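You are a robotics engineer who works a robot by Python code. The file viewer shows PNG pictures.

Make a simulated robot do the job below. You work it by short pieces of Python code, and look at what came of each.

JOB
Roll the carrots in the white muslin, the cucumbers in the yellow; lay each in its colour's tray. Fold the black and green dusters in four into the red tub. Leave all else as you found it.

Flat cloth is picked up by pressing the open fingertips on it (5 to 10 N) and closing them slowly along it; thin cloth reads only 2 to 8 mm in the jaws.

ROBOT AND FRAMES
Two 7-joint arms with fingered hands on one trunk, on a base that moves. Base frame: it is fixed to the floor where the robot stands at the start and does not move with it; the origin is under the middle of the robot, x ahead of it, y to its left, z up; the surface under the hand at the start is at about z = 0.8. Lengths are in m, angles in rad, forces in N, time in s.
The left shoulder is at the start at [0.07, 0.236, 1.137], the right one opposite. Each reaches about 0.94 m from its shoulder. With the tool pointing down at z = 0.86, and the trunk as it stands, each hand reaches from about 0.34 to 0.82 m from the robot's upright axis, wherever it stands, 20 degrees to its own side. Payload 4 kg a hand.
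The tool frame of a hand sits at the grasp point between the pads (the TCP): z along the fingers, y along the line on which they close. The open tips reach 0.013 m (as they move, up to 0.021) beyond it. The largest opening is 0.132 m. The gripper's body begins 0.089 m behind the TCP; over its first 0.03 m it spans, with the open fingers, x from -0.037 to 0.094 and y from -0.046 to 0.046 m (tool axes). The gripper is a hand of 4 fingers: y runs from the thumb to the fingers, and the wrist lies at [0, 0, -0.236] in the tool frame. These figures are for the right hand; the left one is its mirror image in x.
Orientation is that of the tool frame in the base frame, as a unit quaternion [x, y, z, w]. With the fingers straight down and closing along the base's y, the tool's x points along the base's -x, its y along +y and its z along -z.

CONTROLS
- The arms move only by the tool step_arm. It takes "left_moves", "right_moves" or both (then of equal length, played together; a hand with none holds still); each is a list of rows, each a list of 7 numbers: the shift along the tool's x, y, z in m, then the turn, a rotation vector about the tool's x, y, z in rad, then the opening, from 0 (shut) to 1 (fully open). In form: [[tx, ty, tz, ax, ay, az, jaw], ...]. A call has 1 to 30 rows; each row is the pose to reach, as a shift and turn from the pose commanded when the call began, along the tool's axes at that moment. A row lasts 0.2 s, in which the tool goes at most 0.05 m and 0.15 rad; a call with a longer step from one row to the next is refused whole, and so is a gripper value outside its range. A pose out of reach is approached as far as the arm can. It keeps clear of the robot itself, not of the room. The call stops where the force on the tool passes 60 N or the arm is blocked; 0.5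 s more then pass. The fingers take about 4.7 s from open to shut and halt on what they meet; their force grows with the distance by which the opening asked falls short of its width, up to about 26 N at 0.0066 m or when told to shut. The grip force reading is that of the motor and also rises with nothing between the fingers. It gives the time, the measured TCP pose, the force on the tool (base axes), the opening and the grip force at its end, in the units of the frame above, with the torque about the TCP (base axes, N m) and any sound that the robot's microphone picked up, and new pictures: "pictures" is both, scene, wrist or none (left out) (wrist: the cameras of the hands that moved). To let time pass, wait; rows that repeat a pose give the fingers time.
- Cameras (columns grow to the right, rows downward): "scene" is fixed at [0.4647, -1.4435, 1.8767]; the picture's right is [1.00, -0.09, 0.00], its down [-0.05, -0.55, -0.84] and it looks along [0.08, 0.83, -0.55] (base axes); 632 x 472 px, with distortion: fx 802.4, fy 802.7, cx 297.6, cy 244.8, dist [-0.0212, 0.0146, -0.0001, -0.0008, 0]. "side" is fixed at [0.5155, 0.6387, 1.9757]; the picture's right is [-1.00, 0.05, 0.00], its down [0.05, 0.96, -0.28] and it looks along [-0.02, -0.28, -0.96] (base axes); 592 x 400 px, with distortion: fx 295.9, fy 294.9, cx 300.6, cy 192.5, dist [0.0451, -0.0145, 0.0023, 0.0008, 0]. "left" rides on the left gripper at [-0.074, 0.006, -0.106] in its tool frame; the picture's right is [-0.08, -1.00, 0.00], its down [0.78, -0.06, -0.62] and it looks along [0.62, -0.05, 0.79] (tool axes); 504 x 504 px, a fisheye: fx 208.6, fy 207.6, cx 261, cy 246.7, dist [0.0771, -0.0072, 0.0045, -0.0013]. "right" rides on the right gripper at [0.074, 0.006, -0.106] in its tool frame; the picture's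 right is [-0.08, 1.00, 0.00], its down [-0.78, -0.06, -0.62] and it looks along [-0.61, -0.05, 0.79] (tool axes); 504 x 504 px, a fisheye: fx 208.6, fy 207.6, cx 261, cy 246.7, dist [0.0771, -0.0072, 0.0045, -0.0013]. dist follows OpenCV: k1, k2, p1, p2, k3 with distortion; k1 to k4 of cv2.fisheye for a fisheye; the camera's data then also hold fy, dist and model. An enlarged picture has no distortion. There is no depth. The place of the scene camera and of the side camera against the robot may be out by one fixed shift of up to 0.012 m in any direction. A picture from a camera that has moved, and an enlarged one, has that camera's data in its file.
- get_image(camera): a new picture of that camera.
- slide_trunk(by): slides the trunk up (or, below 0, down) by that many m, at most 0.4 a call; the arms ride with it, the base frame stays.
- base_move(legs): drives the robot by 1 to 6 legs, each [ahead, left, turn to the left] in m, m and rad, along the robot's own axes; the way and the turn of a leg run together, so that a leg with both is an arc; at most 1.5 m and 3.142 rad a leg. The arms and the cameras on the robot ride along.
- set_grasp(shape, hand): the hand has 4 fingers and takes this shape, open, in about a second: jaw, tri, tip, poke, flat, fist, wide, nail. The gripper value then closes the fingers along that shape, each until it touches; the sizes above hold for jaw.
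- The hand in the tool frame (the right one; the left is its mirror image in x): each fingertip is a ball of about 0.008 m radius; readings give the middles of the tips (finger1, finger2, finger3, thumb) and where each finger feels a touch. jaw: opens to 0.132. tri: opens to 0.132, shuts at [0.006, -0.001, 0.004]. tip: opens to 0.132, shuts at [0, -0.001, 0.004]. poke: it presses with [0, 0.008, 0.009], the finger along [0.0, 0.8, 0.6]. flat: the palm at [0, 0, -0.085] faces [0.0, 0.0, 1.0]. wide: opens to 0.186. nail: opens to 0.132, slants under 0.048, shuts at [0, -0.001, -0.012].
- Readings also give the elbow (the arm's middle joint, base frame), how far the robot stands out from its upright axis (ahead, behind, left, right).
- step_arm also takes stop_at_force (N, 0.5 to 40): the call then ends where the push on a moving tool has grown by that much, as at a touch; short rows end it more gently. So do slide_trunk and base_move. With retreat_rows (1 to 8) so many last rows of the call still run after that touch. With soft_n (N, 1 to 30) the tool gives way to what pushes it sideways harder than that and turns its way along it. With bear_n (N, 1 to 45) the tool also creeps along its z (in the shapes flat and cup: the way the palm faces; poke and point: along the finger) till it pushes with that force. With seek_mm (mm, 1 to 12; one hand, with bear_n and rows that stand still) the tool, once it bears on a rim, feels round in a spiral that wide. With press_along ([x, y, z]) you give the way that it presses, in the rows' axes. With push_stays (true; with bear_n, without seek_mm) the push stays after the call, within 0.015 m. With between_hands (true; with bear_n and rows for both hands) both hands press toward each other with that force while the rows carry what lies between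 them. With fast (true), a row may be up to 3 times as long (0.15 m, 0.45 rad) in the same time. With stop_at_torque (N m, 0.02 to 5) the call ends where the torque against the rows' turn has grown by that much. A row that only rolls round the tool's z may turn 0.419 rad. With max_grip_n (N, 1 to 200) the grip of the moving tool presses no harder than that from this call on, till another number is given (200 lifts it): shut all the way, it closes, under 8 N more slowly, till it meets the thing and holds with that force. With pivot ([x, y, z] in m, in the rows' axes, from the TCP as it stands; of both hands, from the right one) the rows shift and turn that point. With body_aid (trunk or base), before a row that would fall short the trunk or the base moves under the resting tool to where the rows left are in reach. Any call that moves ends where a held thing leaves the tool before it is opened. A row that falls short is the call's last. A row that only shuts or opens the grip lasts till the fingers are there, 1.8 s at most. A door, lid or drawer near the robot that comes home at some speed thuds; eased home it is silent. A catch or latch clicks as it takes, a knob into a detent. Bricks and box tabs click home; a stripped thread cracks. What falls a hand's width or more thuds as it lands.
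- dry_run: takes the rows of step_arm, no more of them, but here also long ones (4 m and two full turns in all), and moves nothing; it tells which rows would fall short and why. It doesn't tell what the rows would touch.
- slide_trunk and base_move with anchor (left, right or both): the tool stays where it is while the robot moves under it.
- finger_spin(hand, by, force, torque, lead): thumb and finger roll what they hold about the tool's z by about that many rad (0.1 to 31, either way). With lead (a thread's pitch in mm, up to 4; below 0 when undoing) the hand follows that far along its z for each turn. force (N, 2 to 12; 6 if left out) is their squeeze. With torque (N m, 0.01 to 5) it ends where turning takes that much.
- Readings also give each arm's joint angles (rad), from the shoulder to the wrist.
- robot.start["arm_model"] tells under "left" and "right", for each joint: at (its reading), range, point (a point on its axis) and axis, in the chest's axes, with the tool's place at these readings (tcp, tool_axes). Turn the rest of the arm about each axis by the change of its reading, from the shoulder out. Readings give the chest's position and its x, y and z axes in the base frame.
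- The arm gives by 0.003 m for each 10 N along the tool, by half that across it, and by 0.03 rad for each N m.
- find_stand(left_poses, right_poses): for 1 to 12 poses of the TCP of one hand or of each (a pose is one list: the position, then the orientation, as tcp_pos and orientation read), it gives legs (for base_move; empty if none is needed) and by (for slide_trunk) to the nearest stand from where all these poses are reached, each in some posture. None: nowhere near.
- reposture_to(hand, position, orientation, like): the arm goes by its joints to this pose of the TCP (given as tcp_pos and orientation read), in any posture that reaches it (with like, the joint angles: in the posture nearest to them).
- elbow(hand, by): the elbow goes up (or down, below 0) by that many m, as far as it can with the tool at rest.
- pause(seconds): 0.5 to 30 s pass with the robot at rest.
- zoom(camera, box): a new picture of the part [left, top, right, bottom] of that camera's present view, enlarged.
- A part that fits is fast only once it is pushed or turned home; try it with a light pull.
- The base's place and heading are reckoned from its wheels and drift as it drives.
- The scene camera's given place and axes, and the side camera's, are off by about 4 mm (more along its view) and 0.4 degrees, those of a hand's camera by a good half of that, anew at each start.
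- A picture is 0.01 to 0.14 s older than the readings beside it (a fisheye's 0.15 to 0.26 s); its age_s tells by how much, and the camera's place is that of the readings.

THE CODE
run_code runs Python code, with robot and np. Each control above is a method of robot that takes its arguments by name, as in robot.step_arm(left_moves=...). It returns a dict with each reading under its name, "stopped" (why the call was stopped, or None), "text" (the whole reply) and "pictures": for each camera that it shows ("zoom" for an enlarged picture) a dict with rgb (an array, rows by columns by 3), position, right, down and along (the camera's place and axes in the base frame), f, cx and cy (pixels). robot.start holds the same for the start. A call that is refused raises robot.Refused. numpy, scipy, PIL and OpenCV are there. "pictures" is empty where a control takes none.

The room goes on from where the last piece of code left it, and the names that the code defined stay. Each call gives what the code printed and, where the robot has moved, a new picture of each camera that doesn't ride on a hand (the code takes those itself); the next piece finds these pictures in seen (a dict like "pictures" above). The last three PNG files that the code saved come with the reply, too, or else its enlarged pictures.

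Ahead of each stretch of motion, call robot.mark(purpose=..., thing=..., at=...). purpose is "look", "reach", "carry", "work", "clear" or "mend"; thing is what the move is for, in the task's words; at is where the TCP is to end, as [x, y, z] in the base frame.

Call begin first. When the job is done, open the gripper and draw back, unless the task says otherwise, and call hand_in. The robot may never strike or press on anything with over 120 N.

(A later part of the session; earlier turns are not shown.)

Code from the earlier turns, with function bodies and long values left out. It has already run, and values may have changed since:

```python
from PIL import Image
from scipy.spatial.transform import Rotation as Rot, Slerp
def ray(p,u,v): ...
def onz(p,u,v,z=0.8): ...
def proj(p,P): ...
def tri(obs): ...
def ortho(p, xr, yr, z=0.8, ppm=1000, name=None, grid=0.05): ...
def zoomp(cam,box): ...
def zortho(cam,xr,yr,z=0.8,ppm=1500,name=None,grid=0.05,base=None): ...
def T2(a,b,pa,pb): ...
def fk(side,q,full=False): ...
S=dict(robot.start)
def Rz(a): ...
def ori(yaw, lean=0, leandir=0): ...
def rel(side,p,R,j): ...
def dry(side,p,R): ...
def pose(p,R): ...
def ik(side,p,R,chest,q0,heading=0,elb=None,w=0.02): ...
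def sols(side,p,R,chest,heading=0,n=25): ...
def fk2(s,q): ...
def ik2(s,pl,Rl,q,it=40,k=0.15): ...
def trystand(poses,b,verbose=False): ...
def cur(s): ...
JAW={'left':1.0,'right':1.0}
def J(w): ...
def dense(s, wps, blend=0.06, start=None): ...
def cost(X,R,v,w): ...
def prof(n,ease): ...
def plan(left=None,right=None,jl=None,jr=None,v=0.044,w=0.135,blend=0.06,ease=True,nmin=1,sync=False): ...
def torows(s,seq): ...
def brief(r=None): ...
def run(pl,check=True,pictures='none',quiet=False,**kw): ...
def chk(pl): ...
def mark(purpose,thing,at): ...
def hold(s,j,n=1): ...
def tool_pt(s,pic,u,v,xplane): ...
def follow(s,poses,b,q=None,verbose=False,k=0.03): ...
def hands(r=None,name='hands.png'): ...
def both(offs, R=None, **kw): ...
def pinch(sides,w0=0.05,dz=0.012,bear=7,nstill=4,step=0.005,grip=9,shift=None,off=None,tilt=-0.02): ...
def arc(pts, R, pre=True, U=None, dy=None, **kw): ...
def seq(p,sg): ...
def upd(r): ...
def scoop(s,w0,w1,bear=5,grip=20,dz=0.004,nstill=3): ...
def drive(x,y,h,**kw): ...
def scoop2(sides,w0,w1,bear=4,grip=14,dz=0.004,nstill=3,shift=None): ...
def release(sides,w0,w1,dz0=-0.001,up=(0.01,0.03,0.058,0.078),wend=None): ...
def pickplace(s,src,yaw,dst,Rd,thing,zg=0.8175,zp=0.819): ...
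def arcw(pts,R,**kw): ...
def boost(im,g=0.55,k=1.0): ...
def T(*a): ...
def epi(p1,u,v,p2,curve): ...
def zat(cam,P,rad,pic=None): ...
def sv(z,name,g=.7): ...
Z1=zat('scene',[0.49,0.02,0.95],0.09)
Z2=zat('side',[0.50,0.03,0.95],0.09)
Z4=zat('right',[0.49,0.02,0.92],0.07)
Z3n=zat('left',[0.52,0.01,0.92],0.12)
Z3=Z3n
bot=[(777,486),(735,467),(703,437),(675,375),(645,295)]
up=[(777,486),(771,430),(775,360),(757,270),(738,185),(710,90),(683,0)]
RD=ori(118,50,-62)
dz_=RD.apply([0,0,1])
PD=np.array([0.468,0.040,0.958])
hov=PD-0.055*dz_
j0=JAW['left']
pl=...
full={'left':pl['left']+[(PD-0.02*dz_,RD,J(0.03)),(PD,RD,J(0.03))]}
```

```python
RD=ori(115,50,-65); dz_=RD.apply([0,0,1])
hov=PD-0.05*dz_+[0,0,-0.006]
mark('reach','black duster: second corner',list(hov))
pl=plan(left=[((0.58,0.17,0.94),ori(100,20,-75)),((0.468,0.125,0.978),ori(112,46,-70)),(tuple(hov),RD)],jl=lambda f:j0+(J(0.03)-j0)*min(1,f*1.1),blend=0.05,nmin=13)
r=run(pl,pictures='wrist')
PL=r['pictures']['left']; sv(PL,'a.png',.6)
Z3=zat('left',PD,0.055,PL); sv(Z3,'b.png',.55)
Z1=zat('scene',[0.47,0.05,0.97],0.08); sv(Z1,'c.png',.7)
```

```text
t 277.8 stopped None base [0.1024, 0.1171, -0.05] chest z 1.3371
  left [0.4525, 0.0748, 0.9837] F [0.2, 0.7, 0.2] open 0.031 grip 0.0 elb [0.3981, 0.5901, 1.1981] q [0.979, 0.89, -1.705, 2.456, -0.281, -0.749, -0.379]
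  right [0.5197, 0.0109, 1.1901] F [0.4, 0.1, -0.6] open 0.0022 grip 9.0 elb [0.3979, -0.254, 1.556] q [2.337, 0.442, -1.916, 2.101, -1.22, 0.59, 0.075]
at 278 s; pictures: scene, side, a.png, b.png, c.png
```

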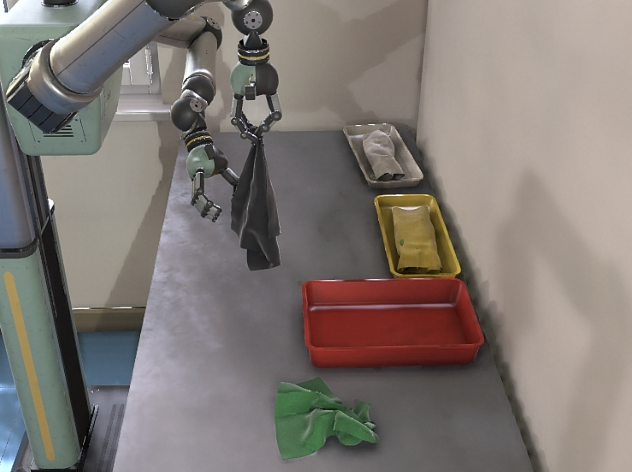

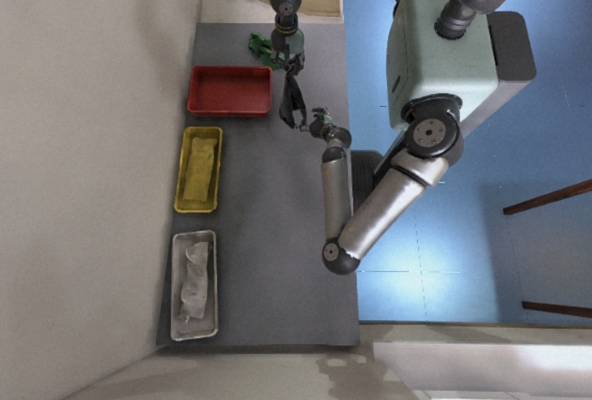

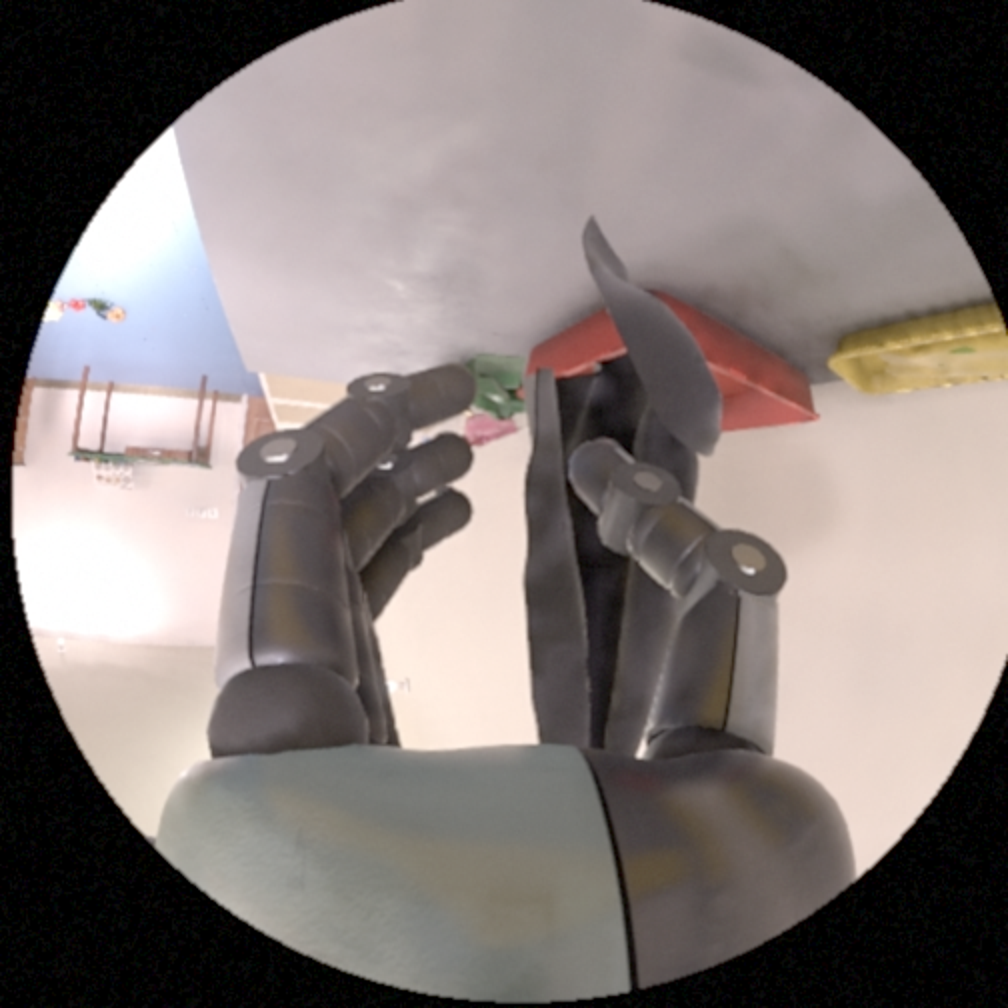

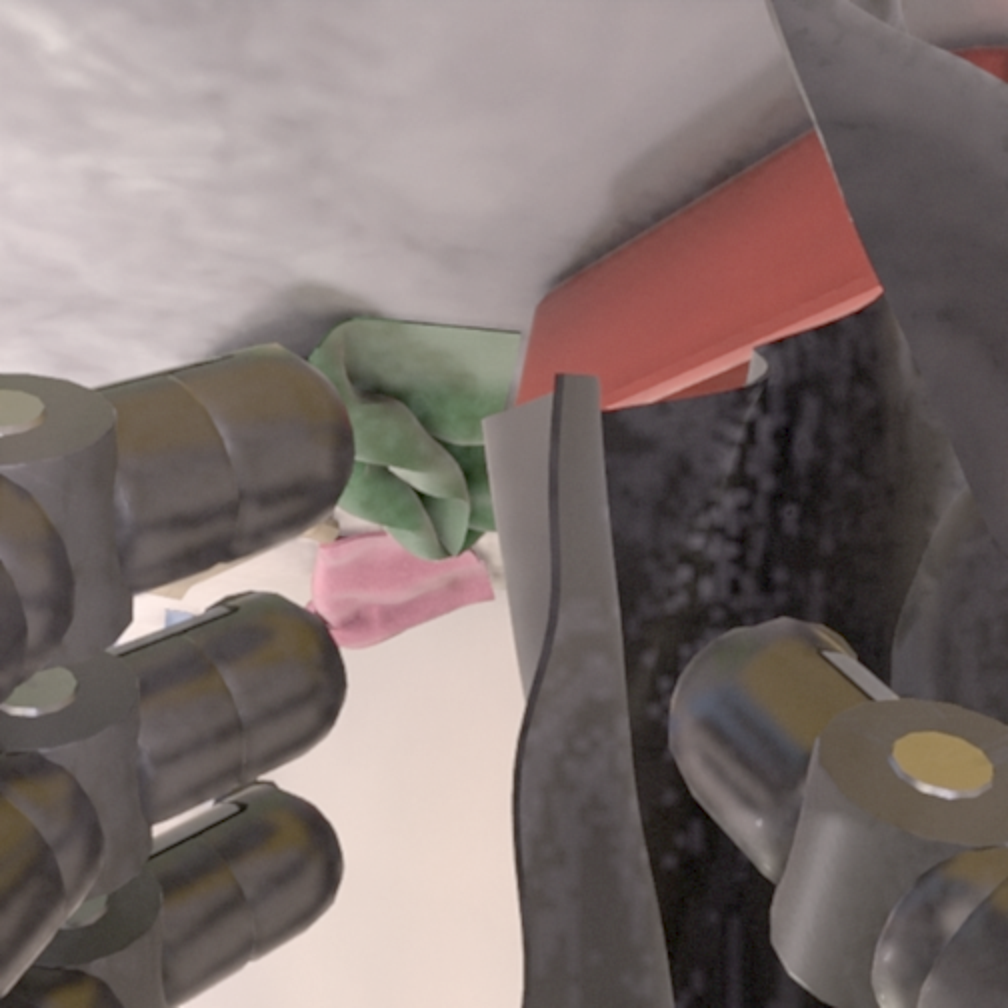

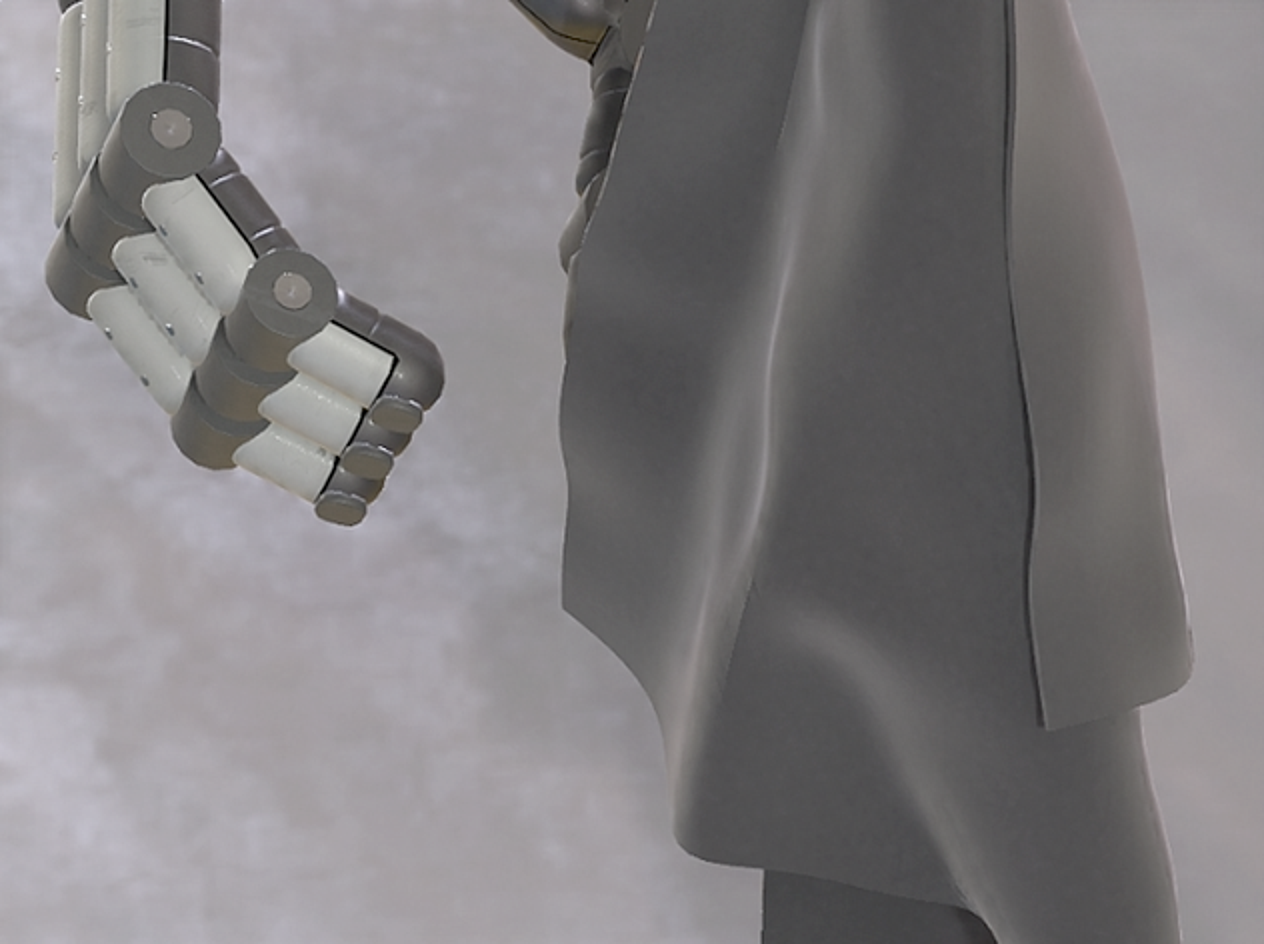

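```python
a=T((Z3,557,375),(Z3n,228,297)); b=T((Z3,557,375),(Z2,777,486)); c=T((Z3,557,375),(Z1,562,607)); print(a,b,c,sep='\n')
Dc=np.array(a[0]); p,R=cur('left'); print('in tool',R.inv().apply(Dc-p),R.inv().apply(b[0]-p))
```

```text
(array([0.462, 0.059, 0.947]), [0.0024901145950219695, 0.0024901145950216616])
(array([0.463, 0.052, 0.944]), [0.003483563034865523, 0.003483563034865485])
(array([0.459, 0.058, 0.943]), [0.004292015619259634, 0.004292015619259337])
in tool [-0.016 -0.002  0.037] [-0.014  0.     0.045]
at 278 s; pictures: none, as the robot has not moved
```

```python
PD=np.array([0.470,0.041,0.961])
mark('reach','black duster: second corner',list(PD))
p,R=cur('left')
pl={'left':[(p+(PD-p)*f,RD,J(w)) for f,w in[(0.25,0.03),(0.6,0.028),(0.9,0.024),(1,0.019),(1,0.014),(1,0.009),(1,0.004)]]+[(PD,RD,0.0)]}
r=run(pl,max_grip_n=9); print(S['left_fingertips'])
Z3=zat('left',PD,0.045); sv(Z3,'b.png',.55)
Z1=zat('scene',[0.47,0.05,0.97],0.08); sv(Z1,'c.png',.7)
```

```text
t 282.0 stopped None base [0.1024, 0.1171, -0.05] chest z 1.3368
  left [0.4697, 0.041, 0.9612] F [0.3, 0.5, 0.4] open 0.0048 grip 8.9 elb [0.42, 0.5561, 1.179] q [0.969, 0.761, -1.717, 2.334, -0.251, -0.763, -0.38]
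  right [0.5198, 0.0107, 1.1901] F [0.0, 0.1, -0.6] open 0.0022 grip 9.0 elb [0.3979, -0.254, 1.556] q [2.337, 0.442, -1.916, 2.101, -1.222, 0.59, 0.075]
[[-0.0231, 0.006, 0.0028], [0.0003, 0.0098, 0.0054], [0.0229, 0.006, 0.0037], [0.0011, -0.0073, 0.0009]]
at 282 s; pictures: scene, side, b.png, c.png
```

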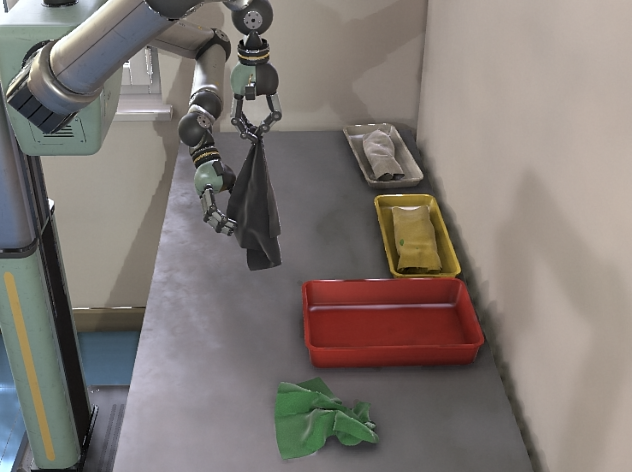

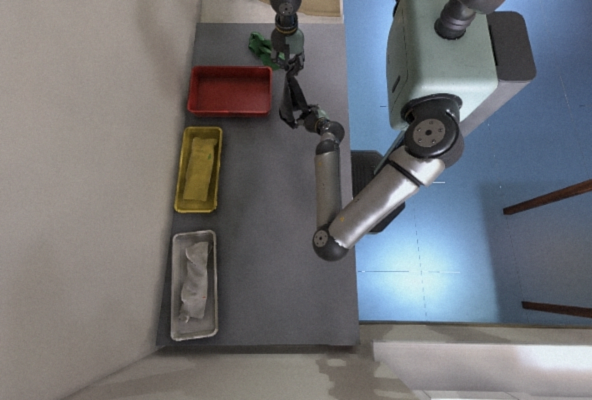

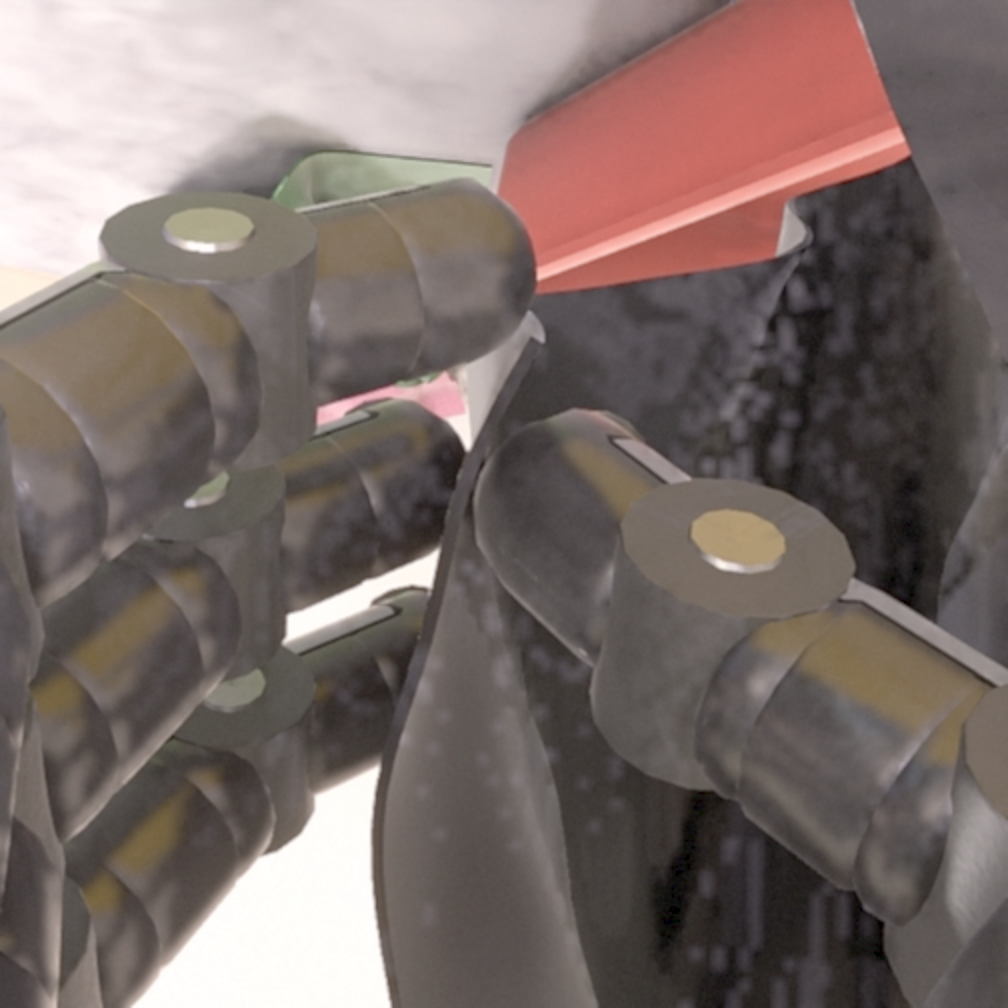

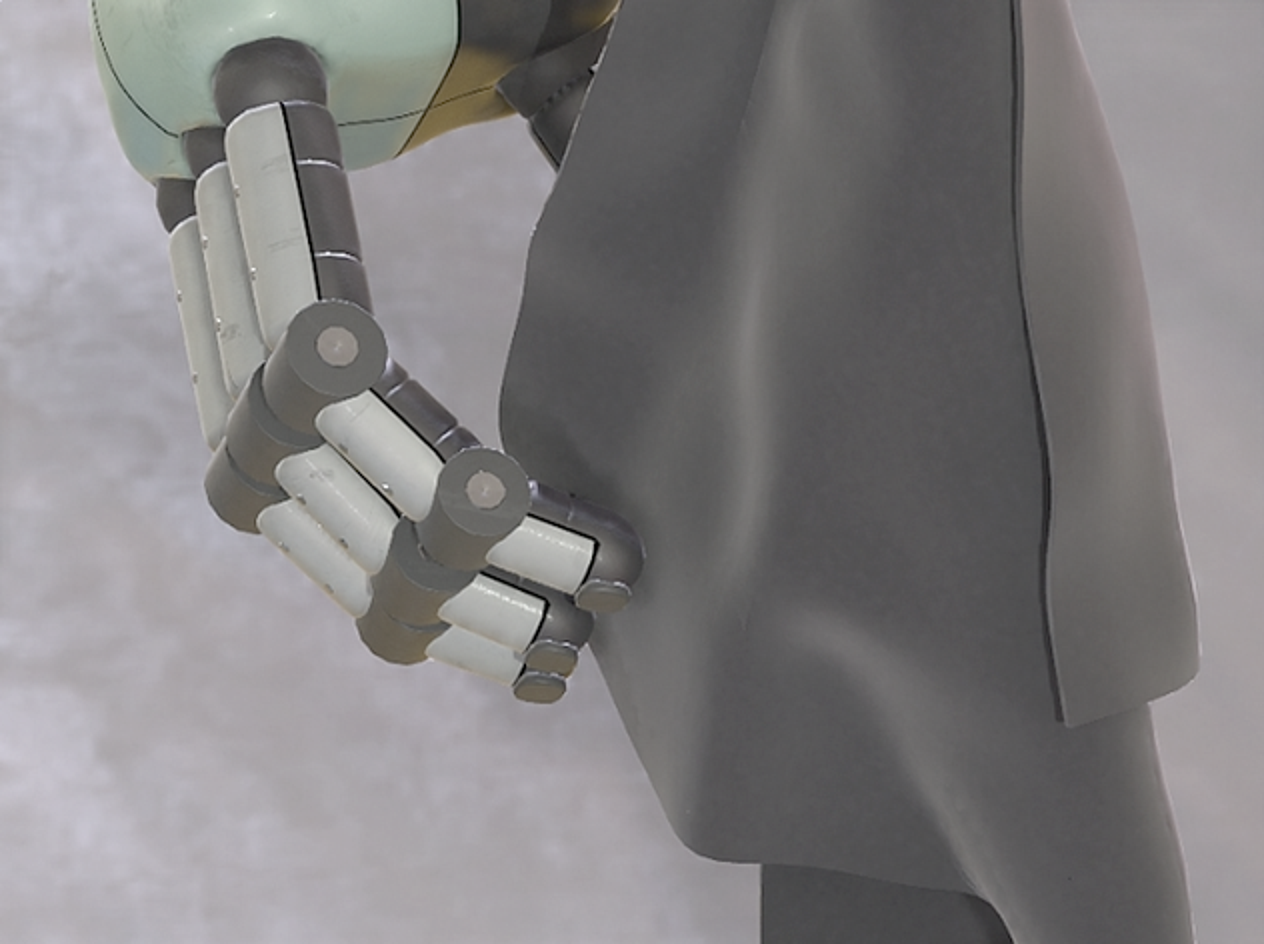

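```python
R87=ori(87); UX=np.array([np.cos(np.radians(-3)),np.sin(np.radians(-3)),0]); UYY=np.array([-UX[1],UX[0],0])
def spread(mid1,rel1,Rl1,Rr1,n=12,midvia=None):
    pl_,Rl=cur('left'); pr_,Rr=cur('right'); m0=(pl_+pr_)/2; r0=pl_-pr_
    ax=np.cross(r0,rel1); ang=np.arctan2(np.linalg.norm(ax),r0@rel1); ax/=np.linalg.norm(ax)
    sl=Slerp([0,1],Rot.concatenate([Rl,Rl1])); sr=Slerp([0,1],Rot.concatenate([Rr,Rr1]))
    L=[];Rw=[]
    for f in np.linspace(0,1,n+1)[1:]:
        d=np.linalg.norm(r0)*(1-f)+np.linalg.norm(rel1)*f-0.02*np.sin(np.pi*f)
        rel=Rot.from_rotvec(ax*ang*f).apply(r0/np.linalg.norm(r0))*d
        m=m0*(1-f)+np.array(mid1)*f+(np.array(midvia)*np.sin(np.pi*f) if midvia is not None else 0)
        L.append((m+rel/2,sl(f)));Rw.append((m-rel/2,sr(f)))
    return L,Rw
L,Rw=spread((0.53,0.17,1.11),UYY*0.232,R87,R87,midvia=(0.02,0,0.015))
mark('work','black duster: spread it by two corners',list(L[-1][0]))
pl=plan(left=L,right=Rw,sync=True,v=0.034,blend=0.01); print(len(pl['left']))
r=run(pl,pictures='wrist')
H=hands(r)
Z1=zat('scene',[0.53,0.17,1.0],0.2); sv(Z1,'a.png',.7)
Z2=zat('side',[0.53,0.17,1.0],0.22); sv(Z2,'b.png',.6)
```

```text
11
t 285.5 stopped None base [0.1024, 0.1171, -0.05] chest z 1.3375
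  left [0.5362, 0.2865, 1.1098] F [0.0, -0.1, 0.2] open 0.0045 grip 8.7 elb [0.44, 0.5551, 1.463] q [2.084, 0.757, -1.888, 2.227, -1.379, 0.316, -0.127]
  right [0.5243, 0.0534, 1.1104] F [-0.1, 0.2, -0.2] open 0.0022 grip 9.1 elb [0.4462, -0.213, 1.5171] q [2.162, 0.311, -1.95, 2.082, -1.134, 0.391, 0.183]
at 287 s; pictures: scene, side, hands.png, a.png, b.png
```

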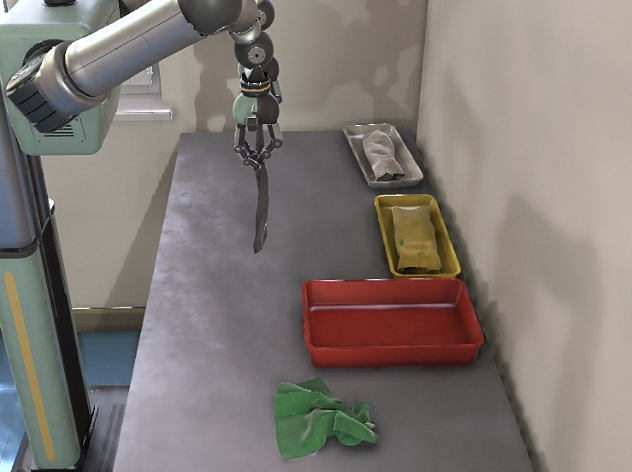

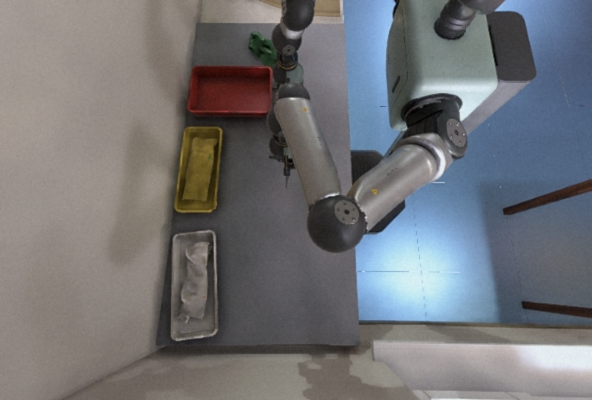

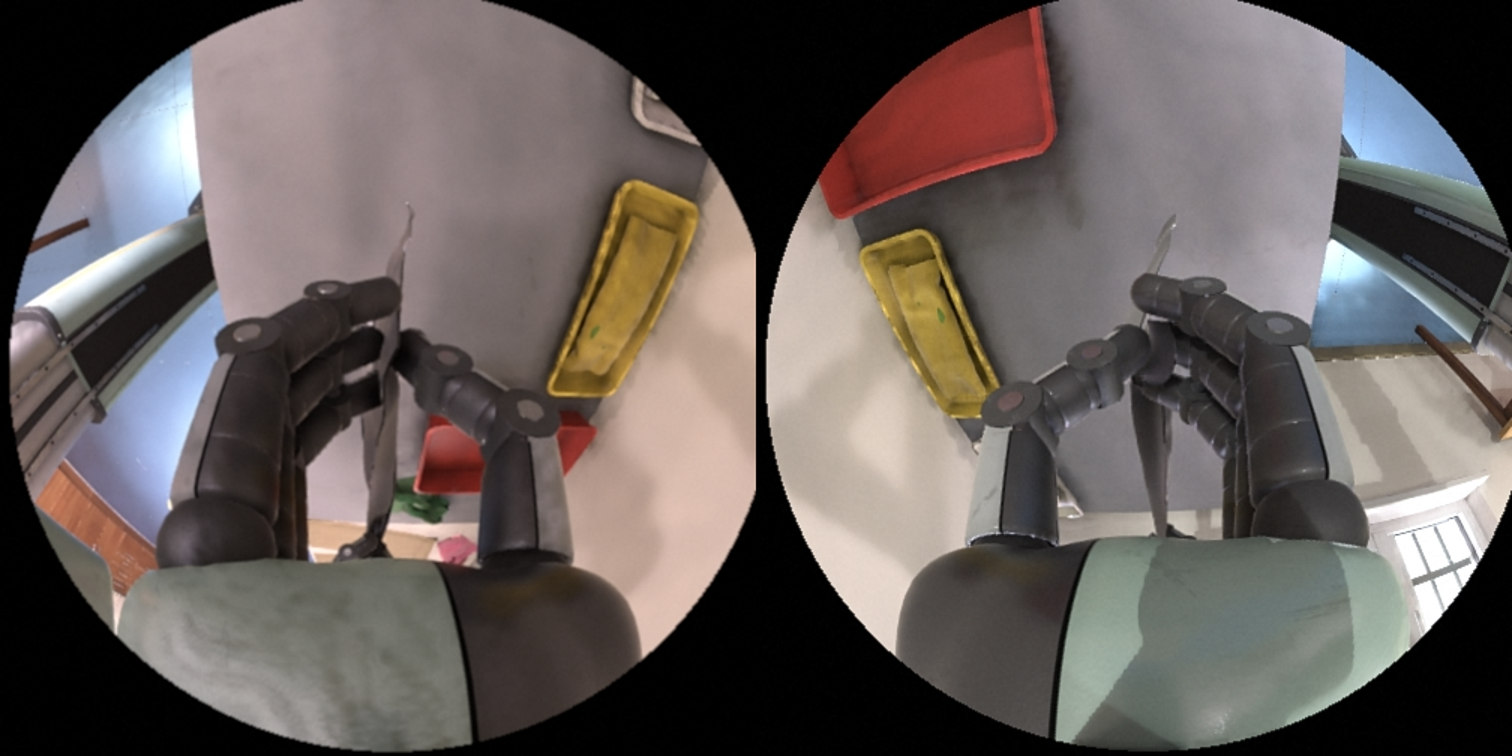

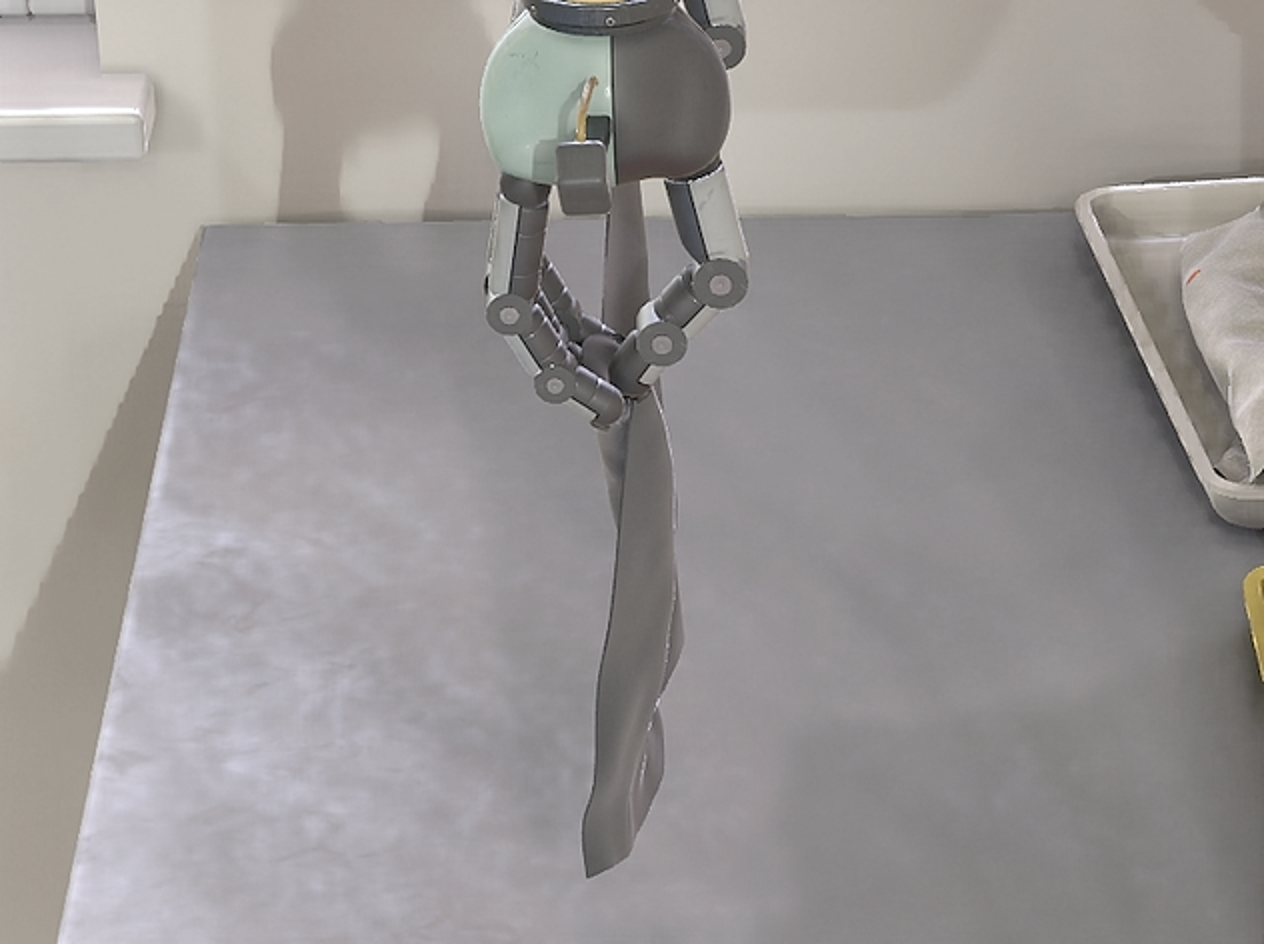

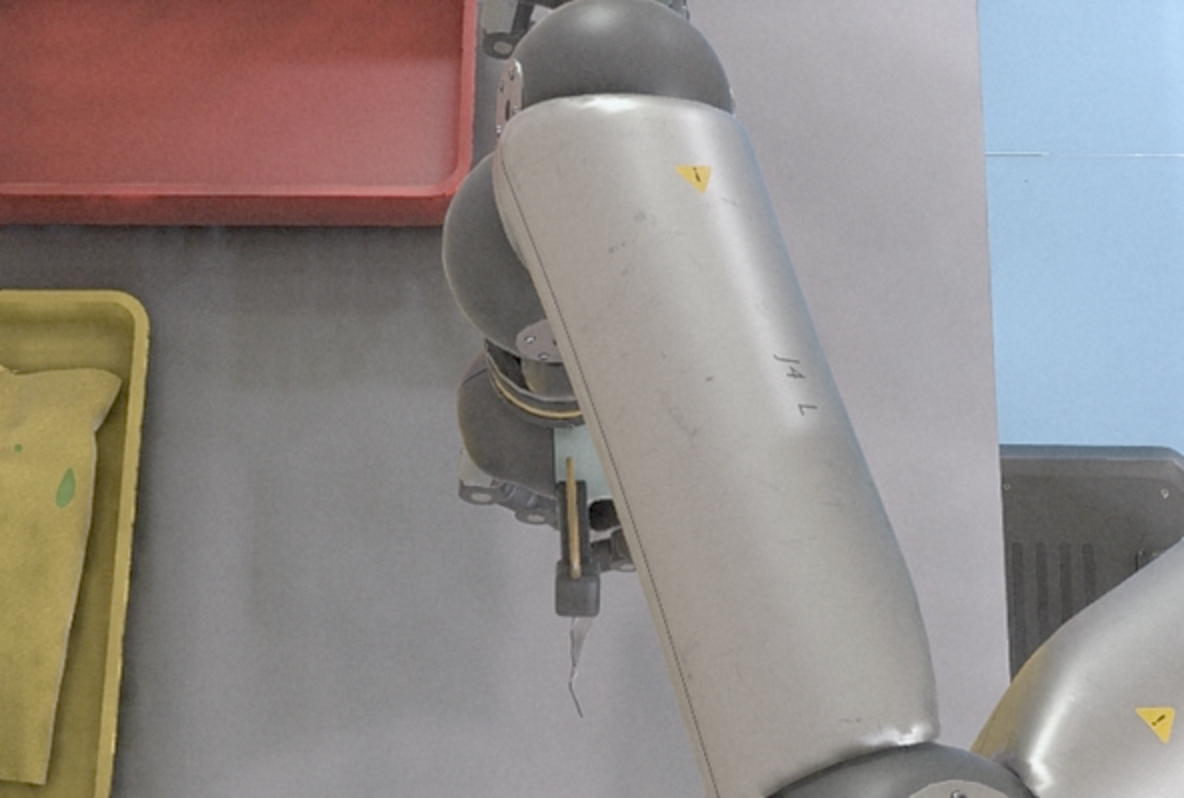

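```python
print(tri([(Z1,588/2,877/2),(H['right'],(1173-756)/1.5,214/1.5)]))
print(tri([(Z2,581/2,716/2),(H['left'],409/1.5,203/1.5)]))
Z3=zat('left',cur('left')[0],0.05); sv(Z3,'b.png',.55)
Z4=zat('right',cur('right')[0],0.05); sv(Z4,'c.png',.55)
Z1=zat('scene',[0.53,0.05,0.87],0.08); sv(Z1,'a.png',.7)
```

```text
(array([0.499, 0.04 , 0.883]), [0.0017751288217212724, 0.001775128821721394])
(array([0.55 , 0.314, 0.885]), [0.001801349174303116, 0.0018013491743031386])
at 288 s; pictures: b.png, c.png, a.png
```

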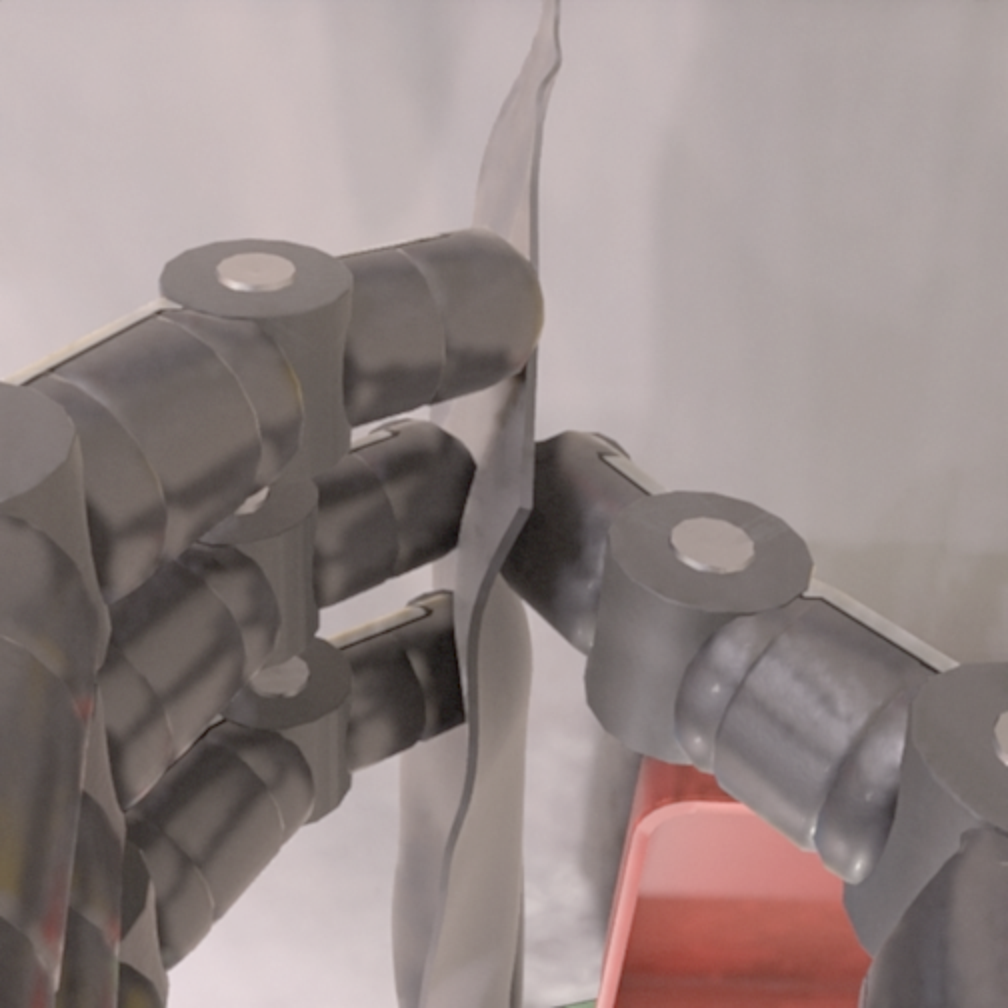

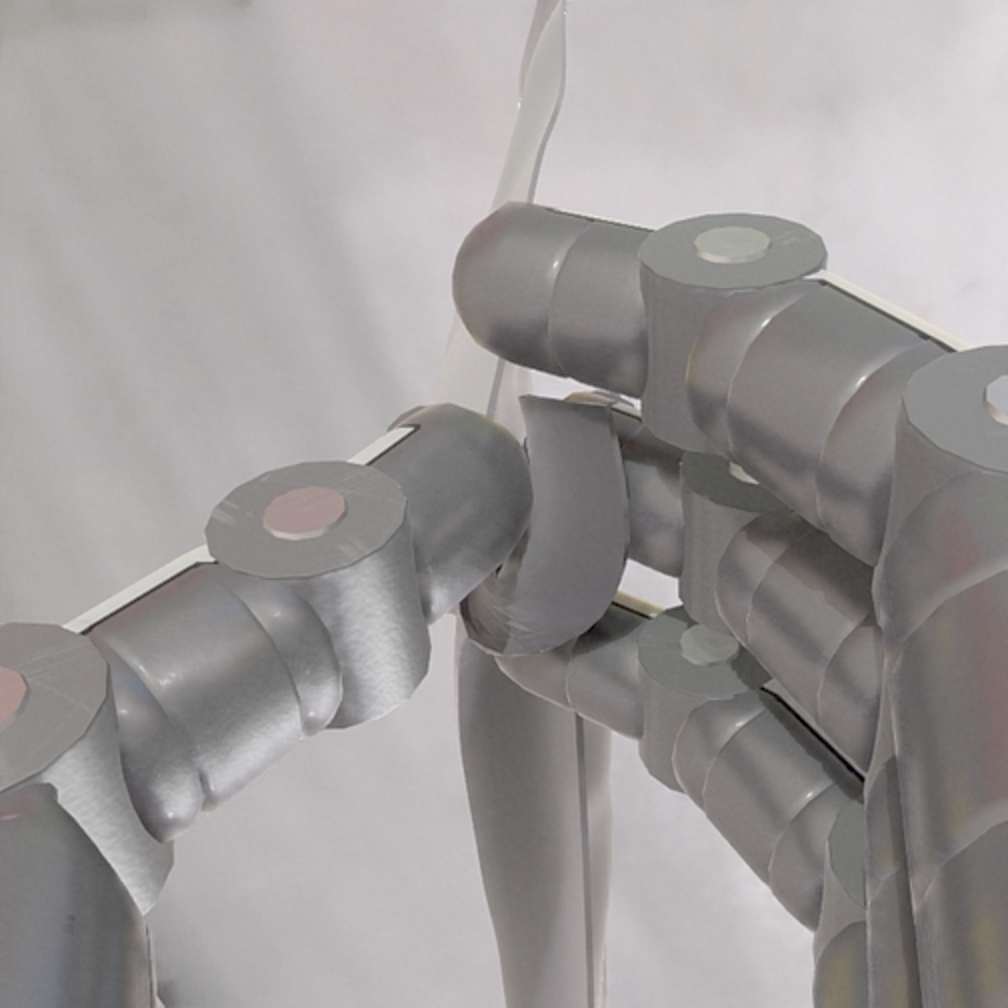

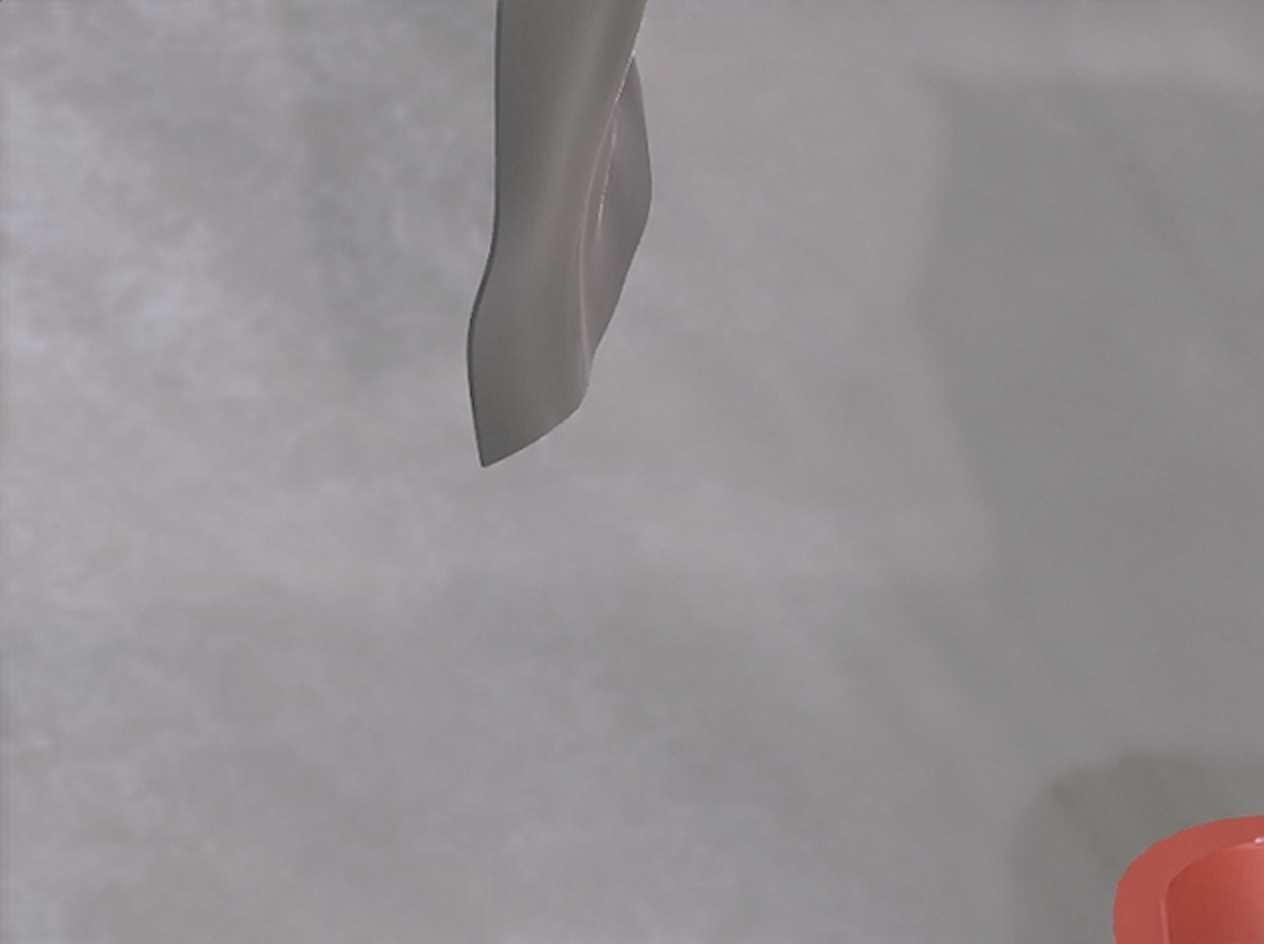

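```python
M0=(cur('left')[0]+cur('right')[0])/2
def mp(x,z,dy=0,M=None):
    M=M0 if M is None else M
    q=M+UX*(x-M[0])/UX[0]+UYY*dy; return (q[0],q[1],z)
mark('work','black duster: lay out its lower half',list(mp(0.70,0.89)))
pl=arcw([mp(0.515,1.05),mp(0.53,1.015),mp(0.62,0.96),mp(0.70,0.89)],R87,v=0.03,blend=0.04); print(len(pl['left']))
r=run(pl,pictures='wrist')
H=hands(r)
Z1=zat('scene',[0.62,0.15,0.83],0.16); sv(Z1,'a.png',.7)
a=ortho(H['left'],(0.42,0.78),(0.15,0.40),0.802,1800); b=ortho(H['right'],(0.42,0.78),(-0.08,0.15),0.802,1800)
Image.fromarray(boost(np.hstack([a,b]),.7)).save('b.png')
```

```text
12
t 290.6 stopped None base [0.1024, 0.1171, -0.05] chest z 1.3479
  left [0.7059, 0.2776, 0.8897] F [0.0, -0.2, 0.4] open 0.0045 grip 9.5 elb [0.521, 0.4489, 1.344] q [1.609, 0.415, -2.142, 1.349, -1.03, 0.152, -0.606]
  right [0.6925, 0.045, 0.8887] F [0.4, 0.2, -0.9] open 0.0022 grip 9.0 elb [0.5099, -0.1319, 1.3479] q [1.625, 0.056, -2.222, 1.203, -0.965, 0.272, -0.358]
at 291 s; pictures: scene, side, hands.png, a.png, b.png
```

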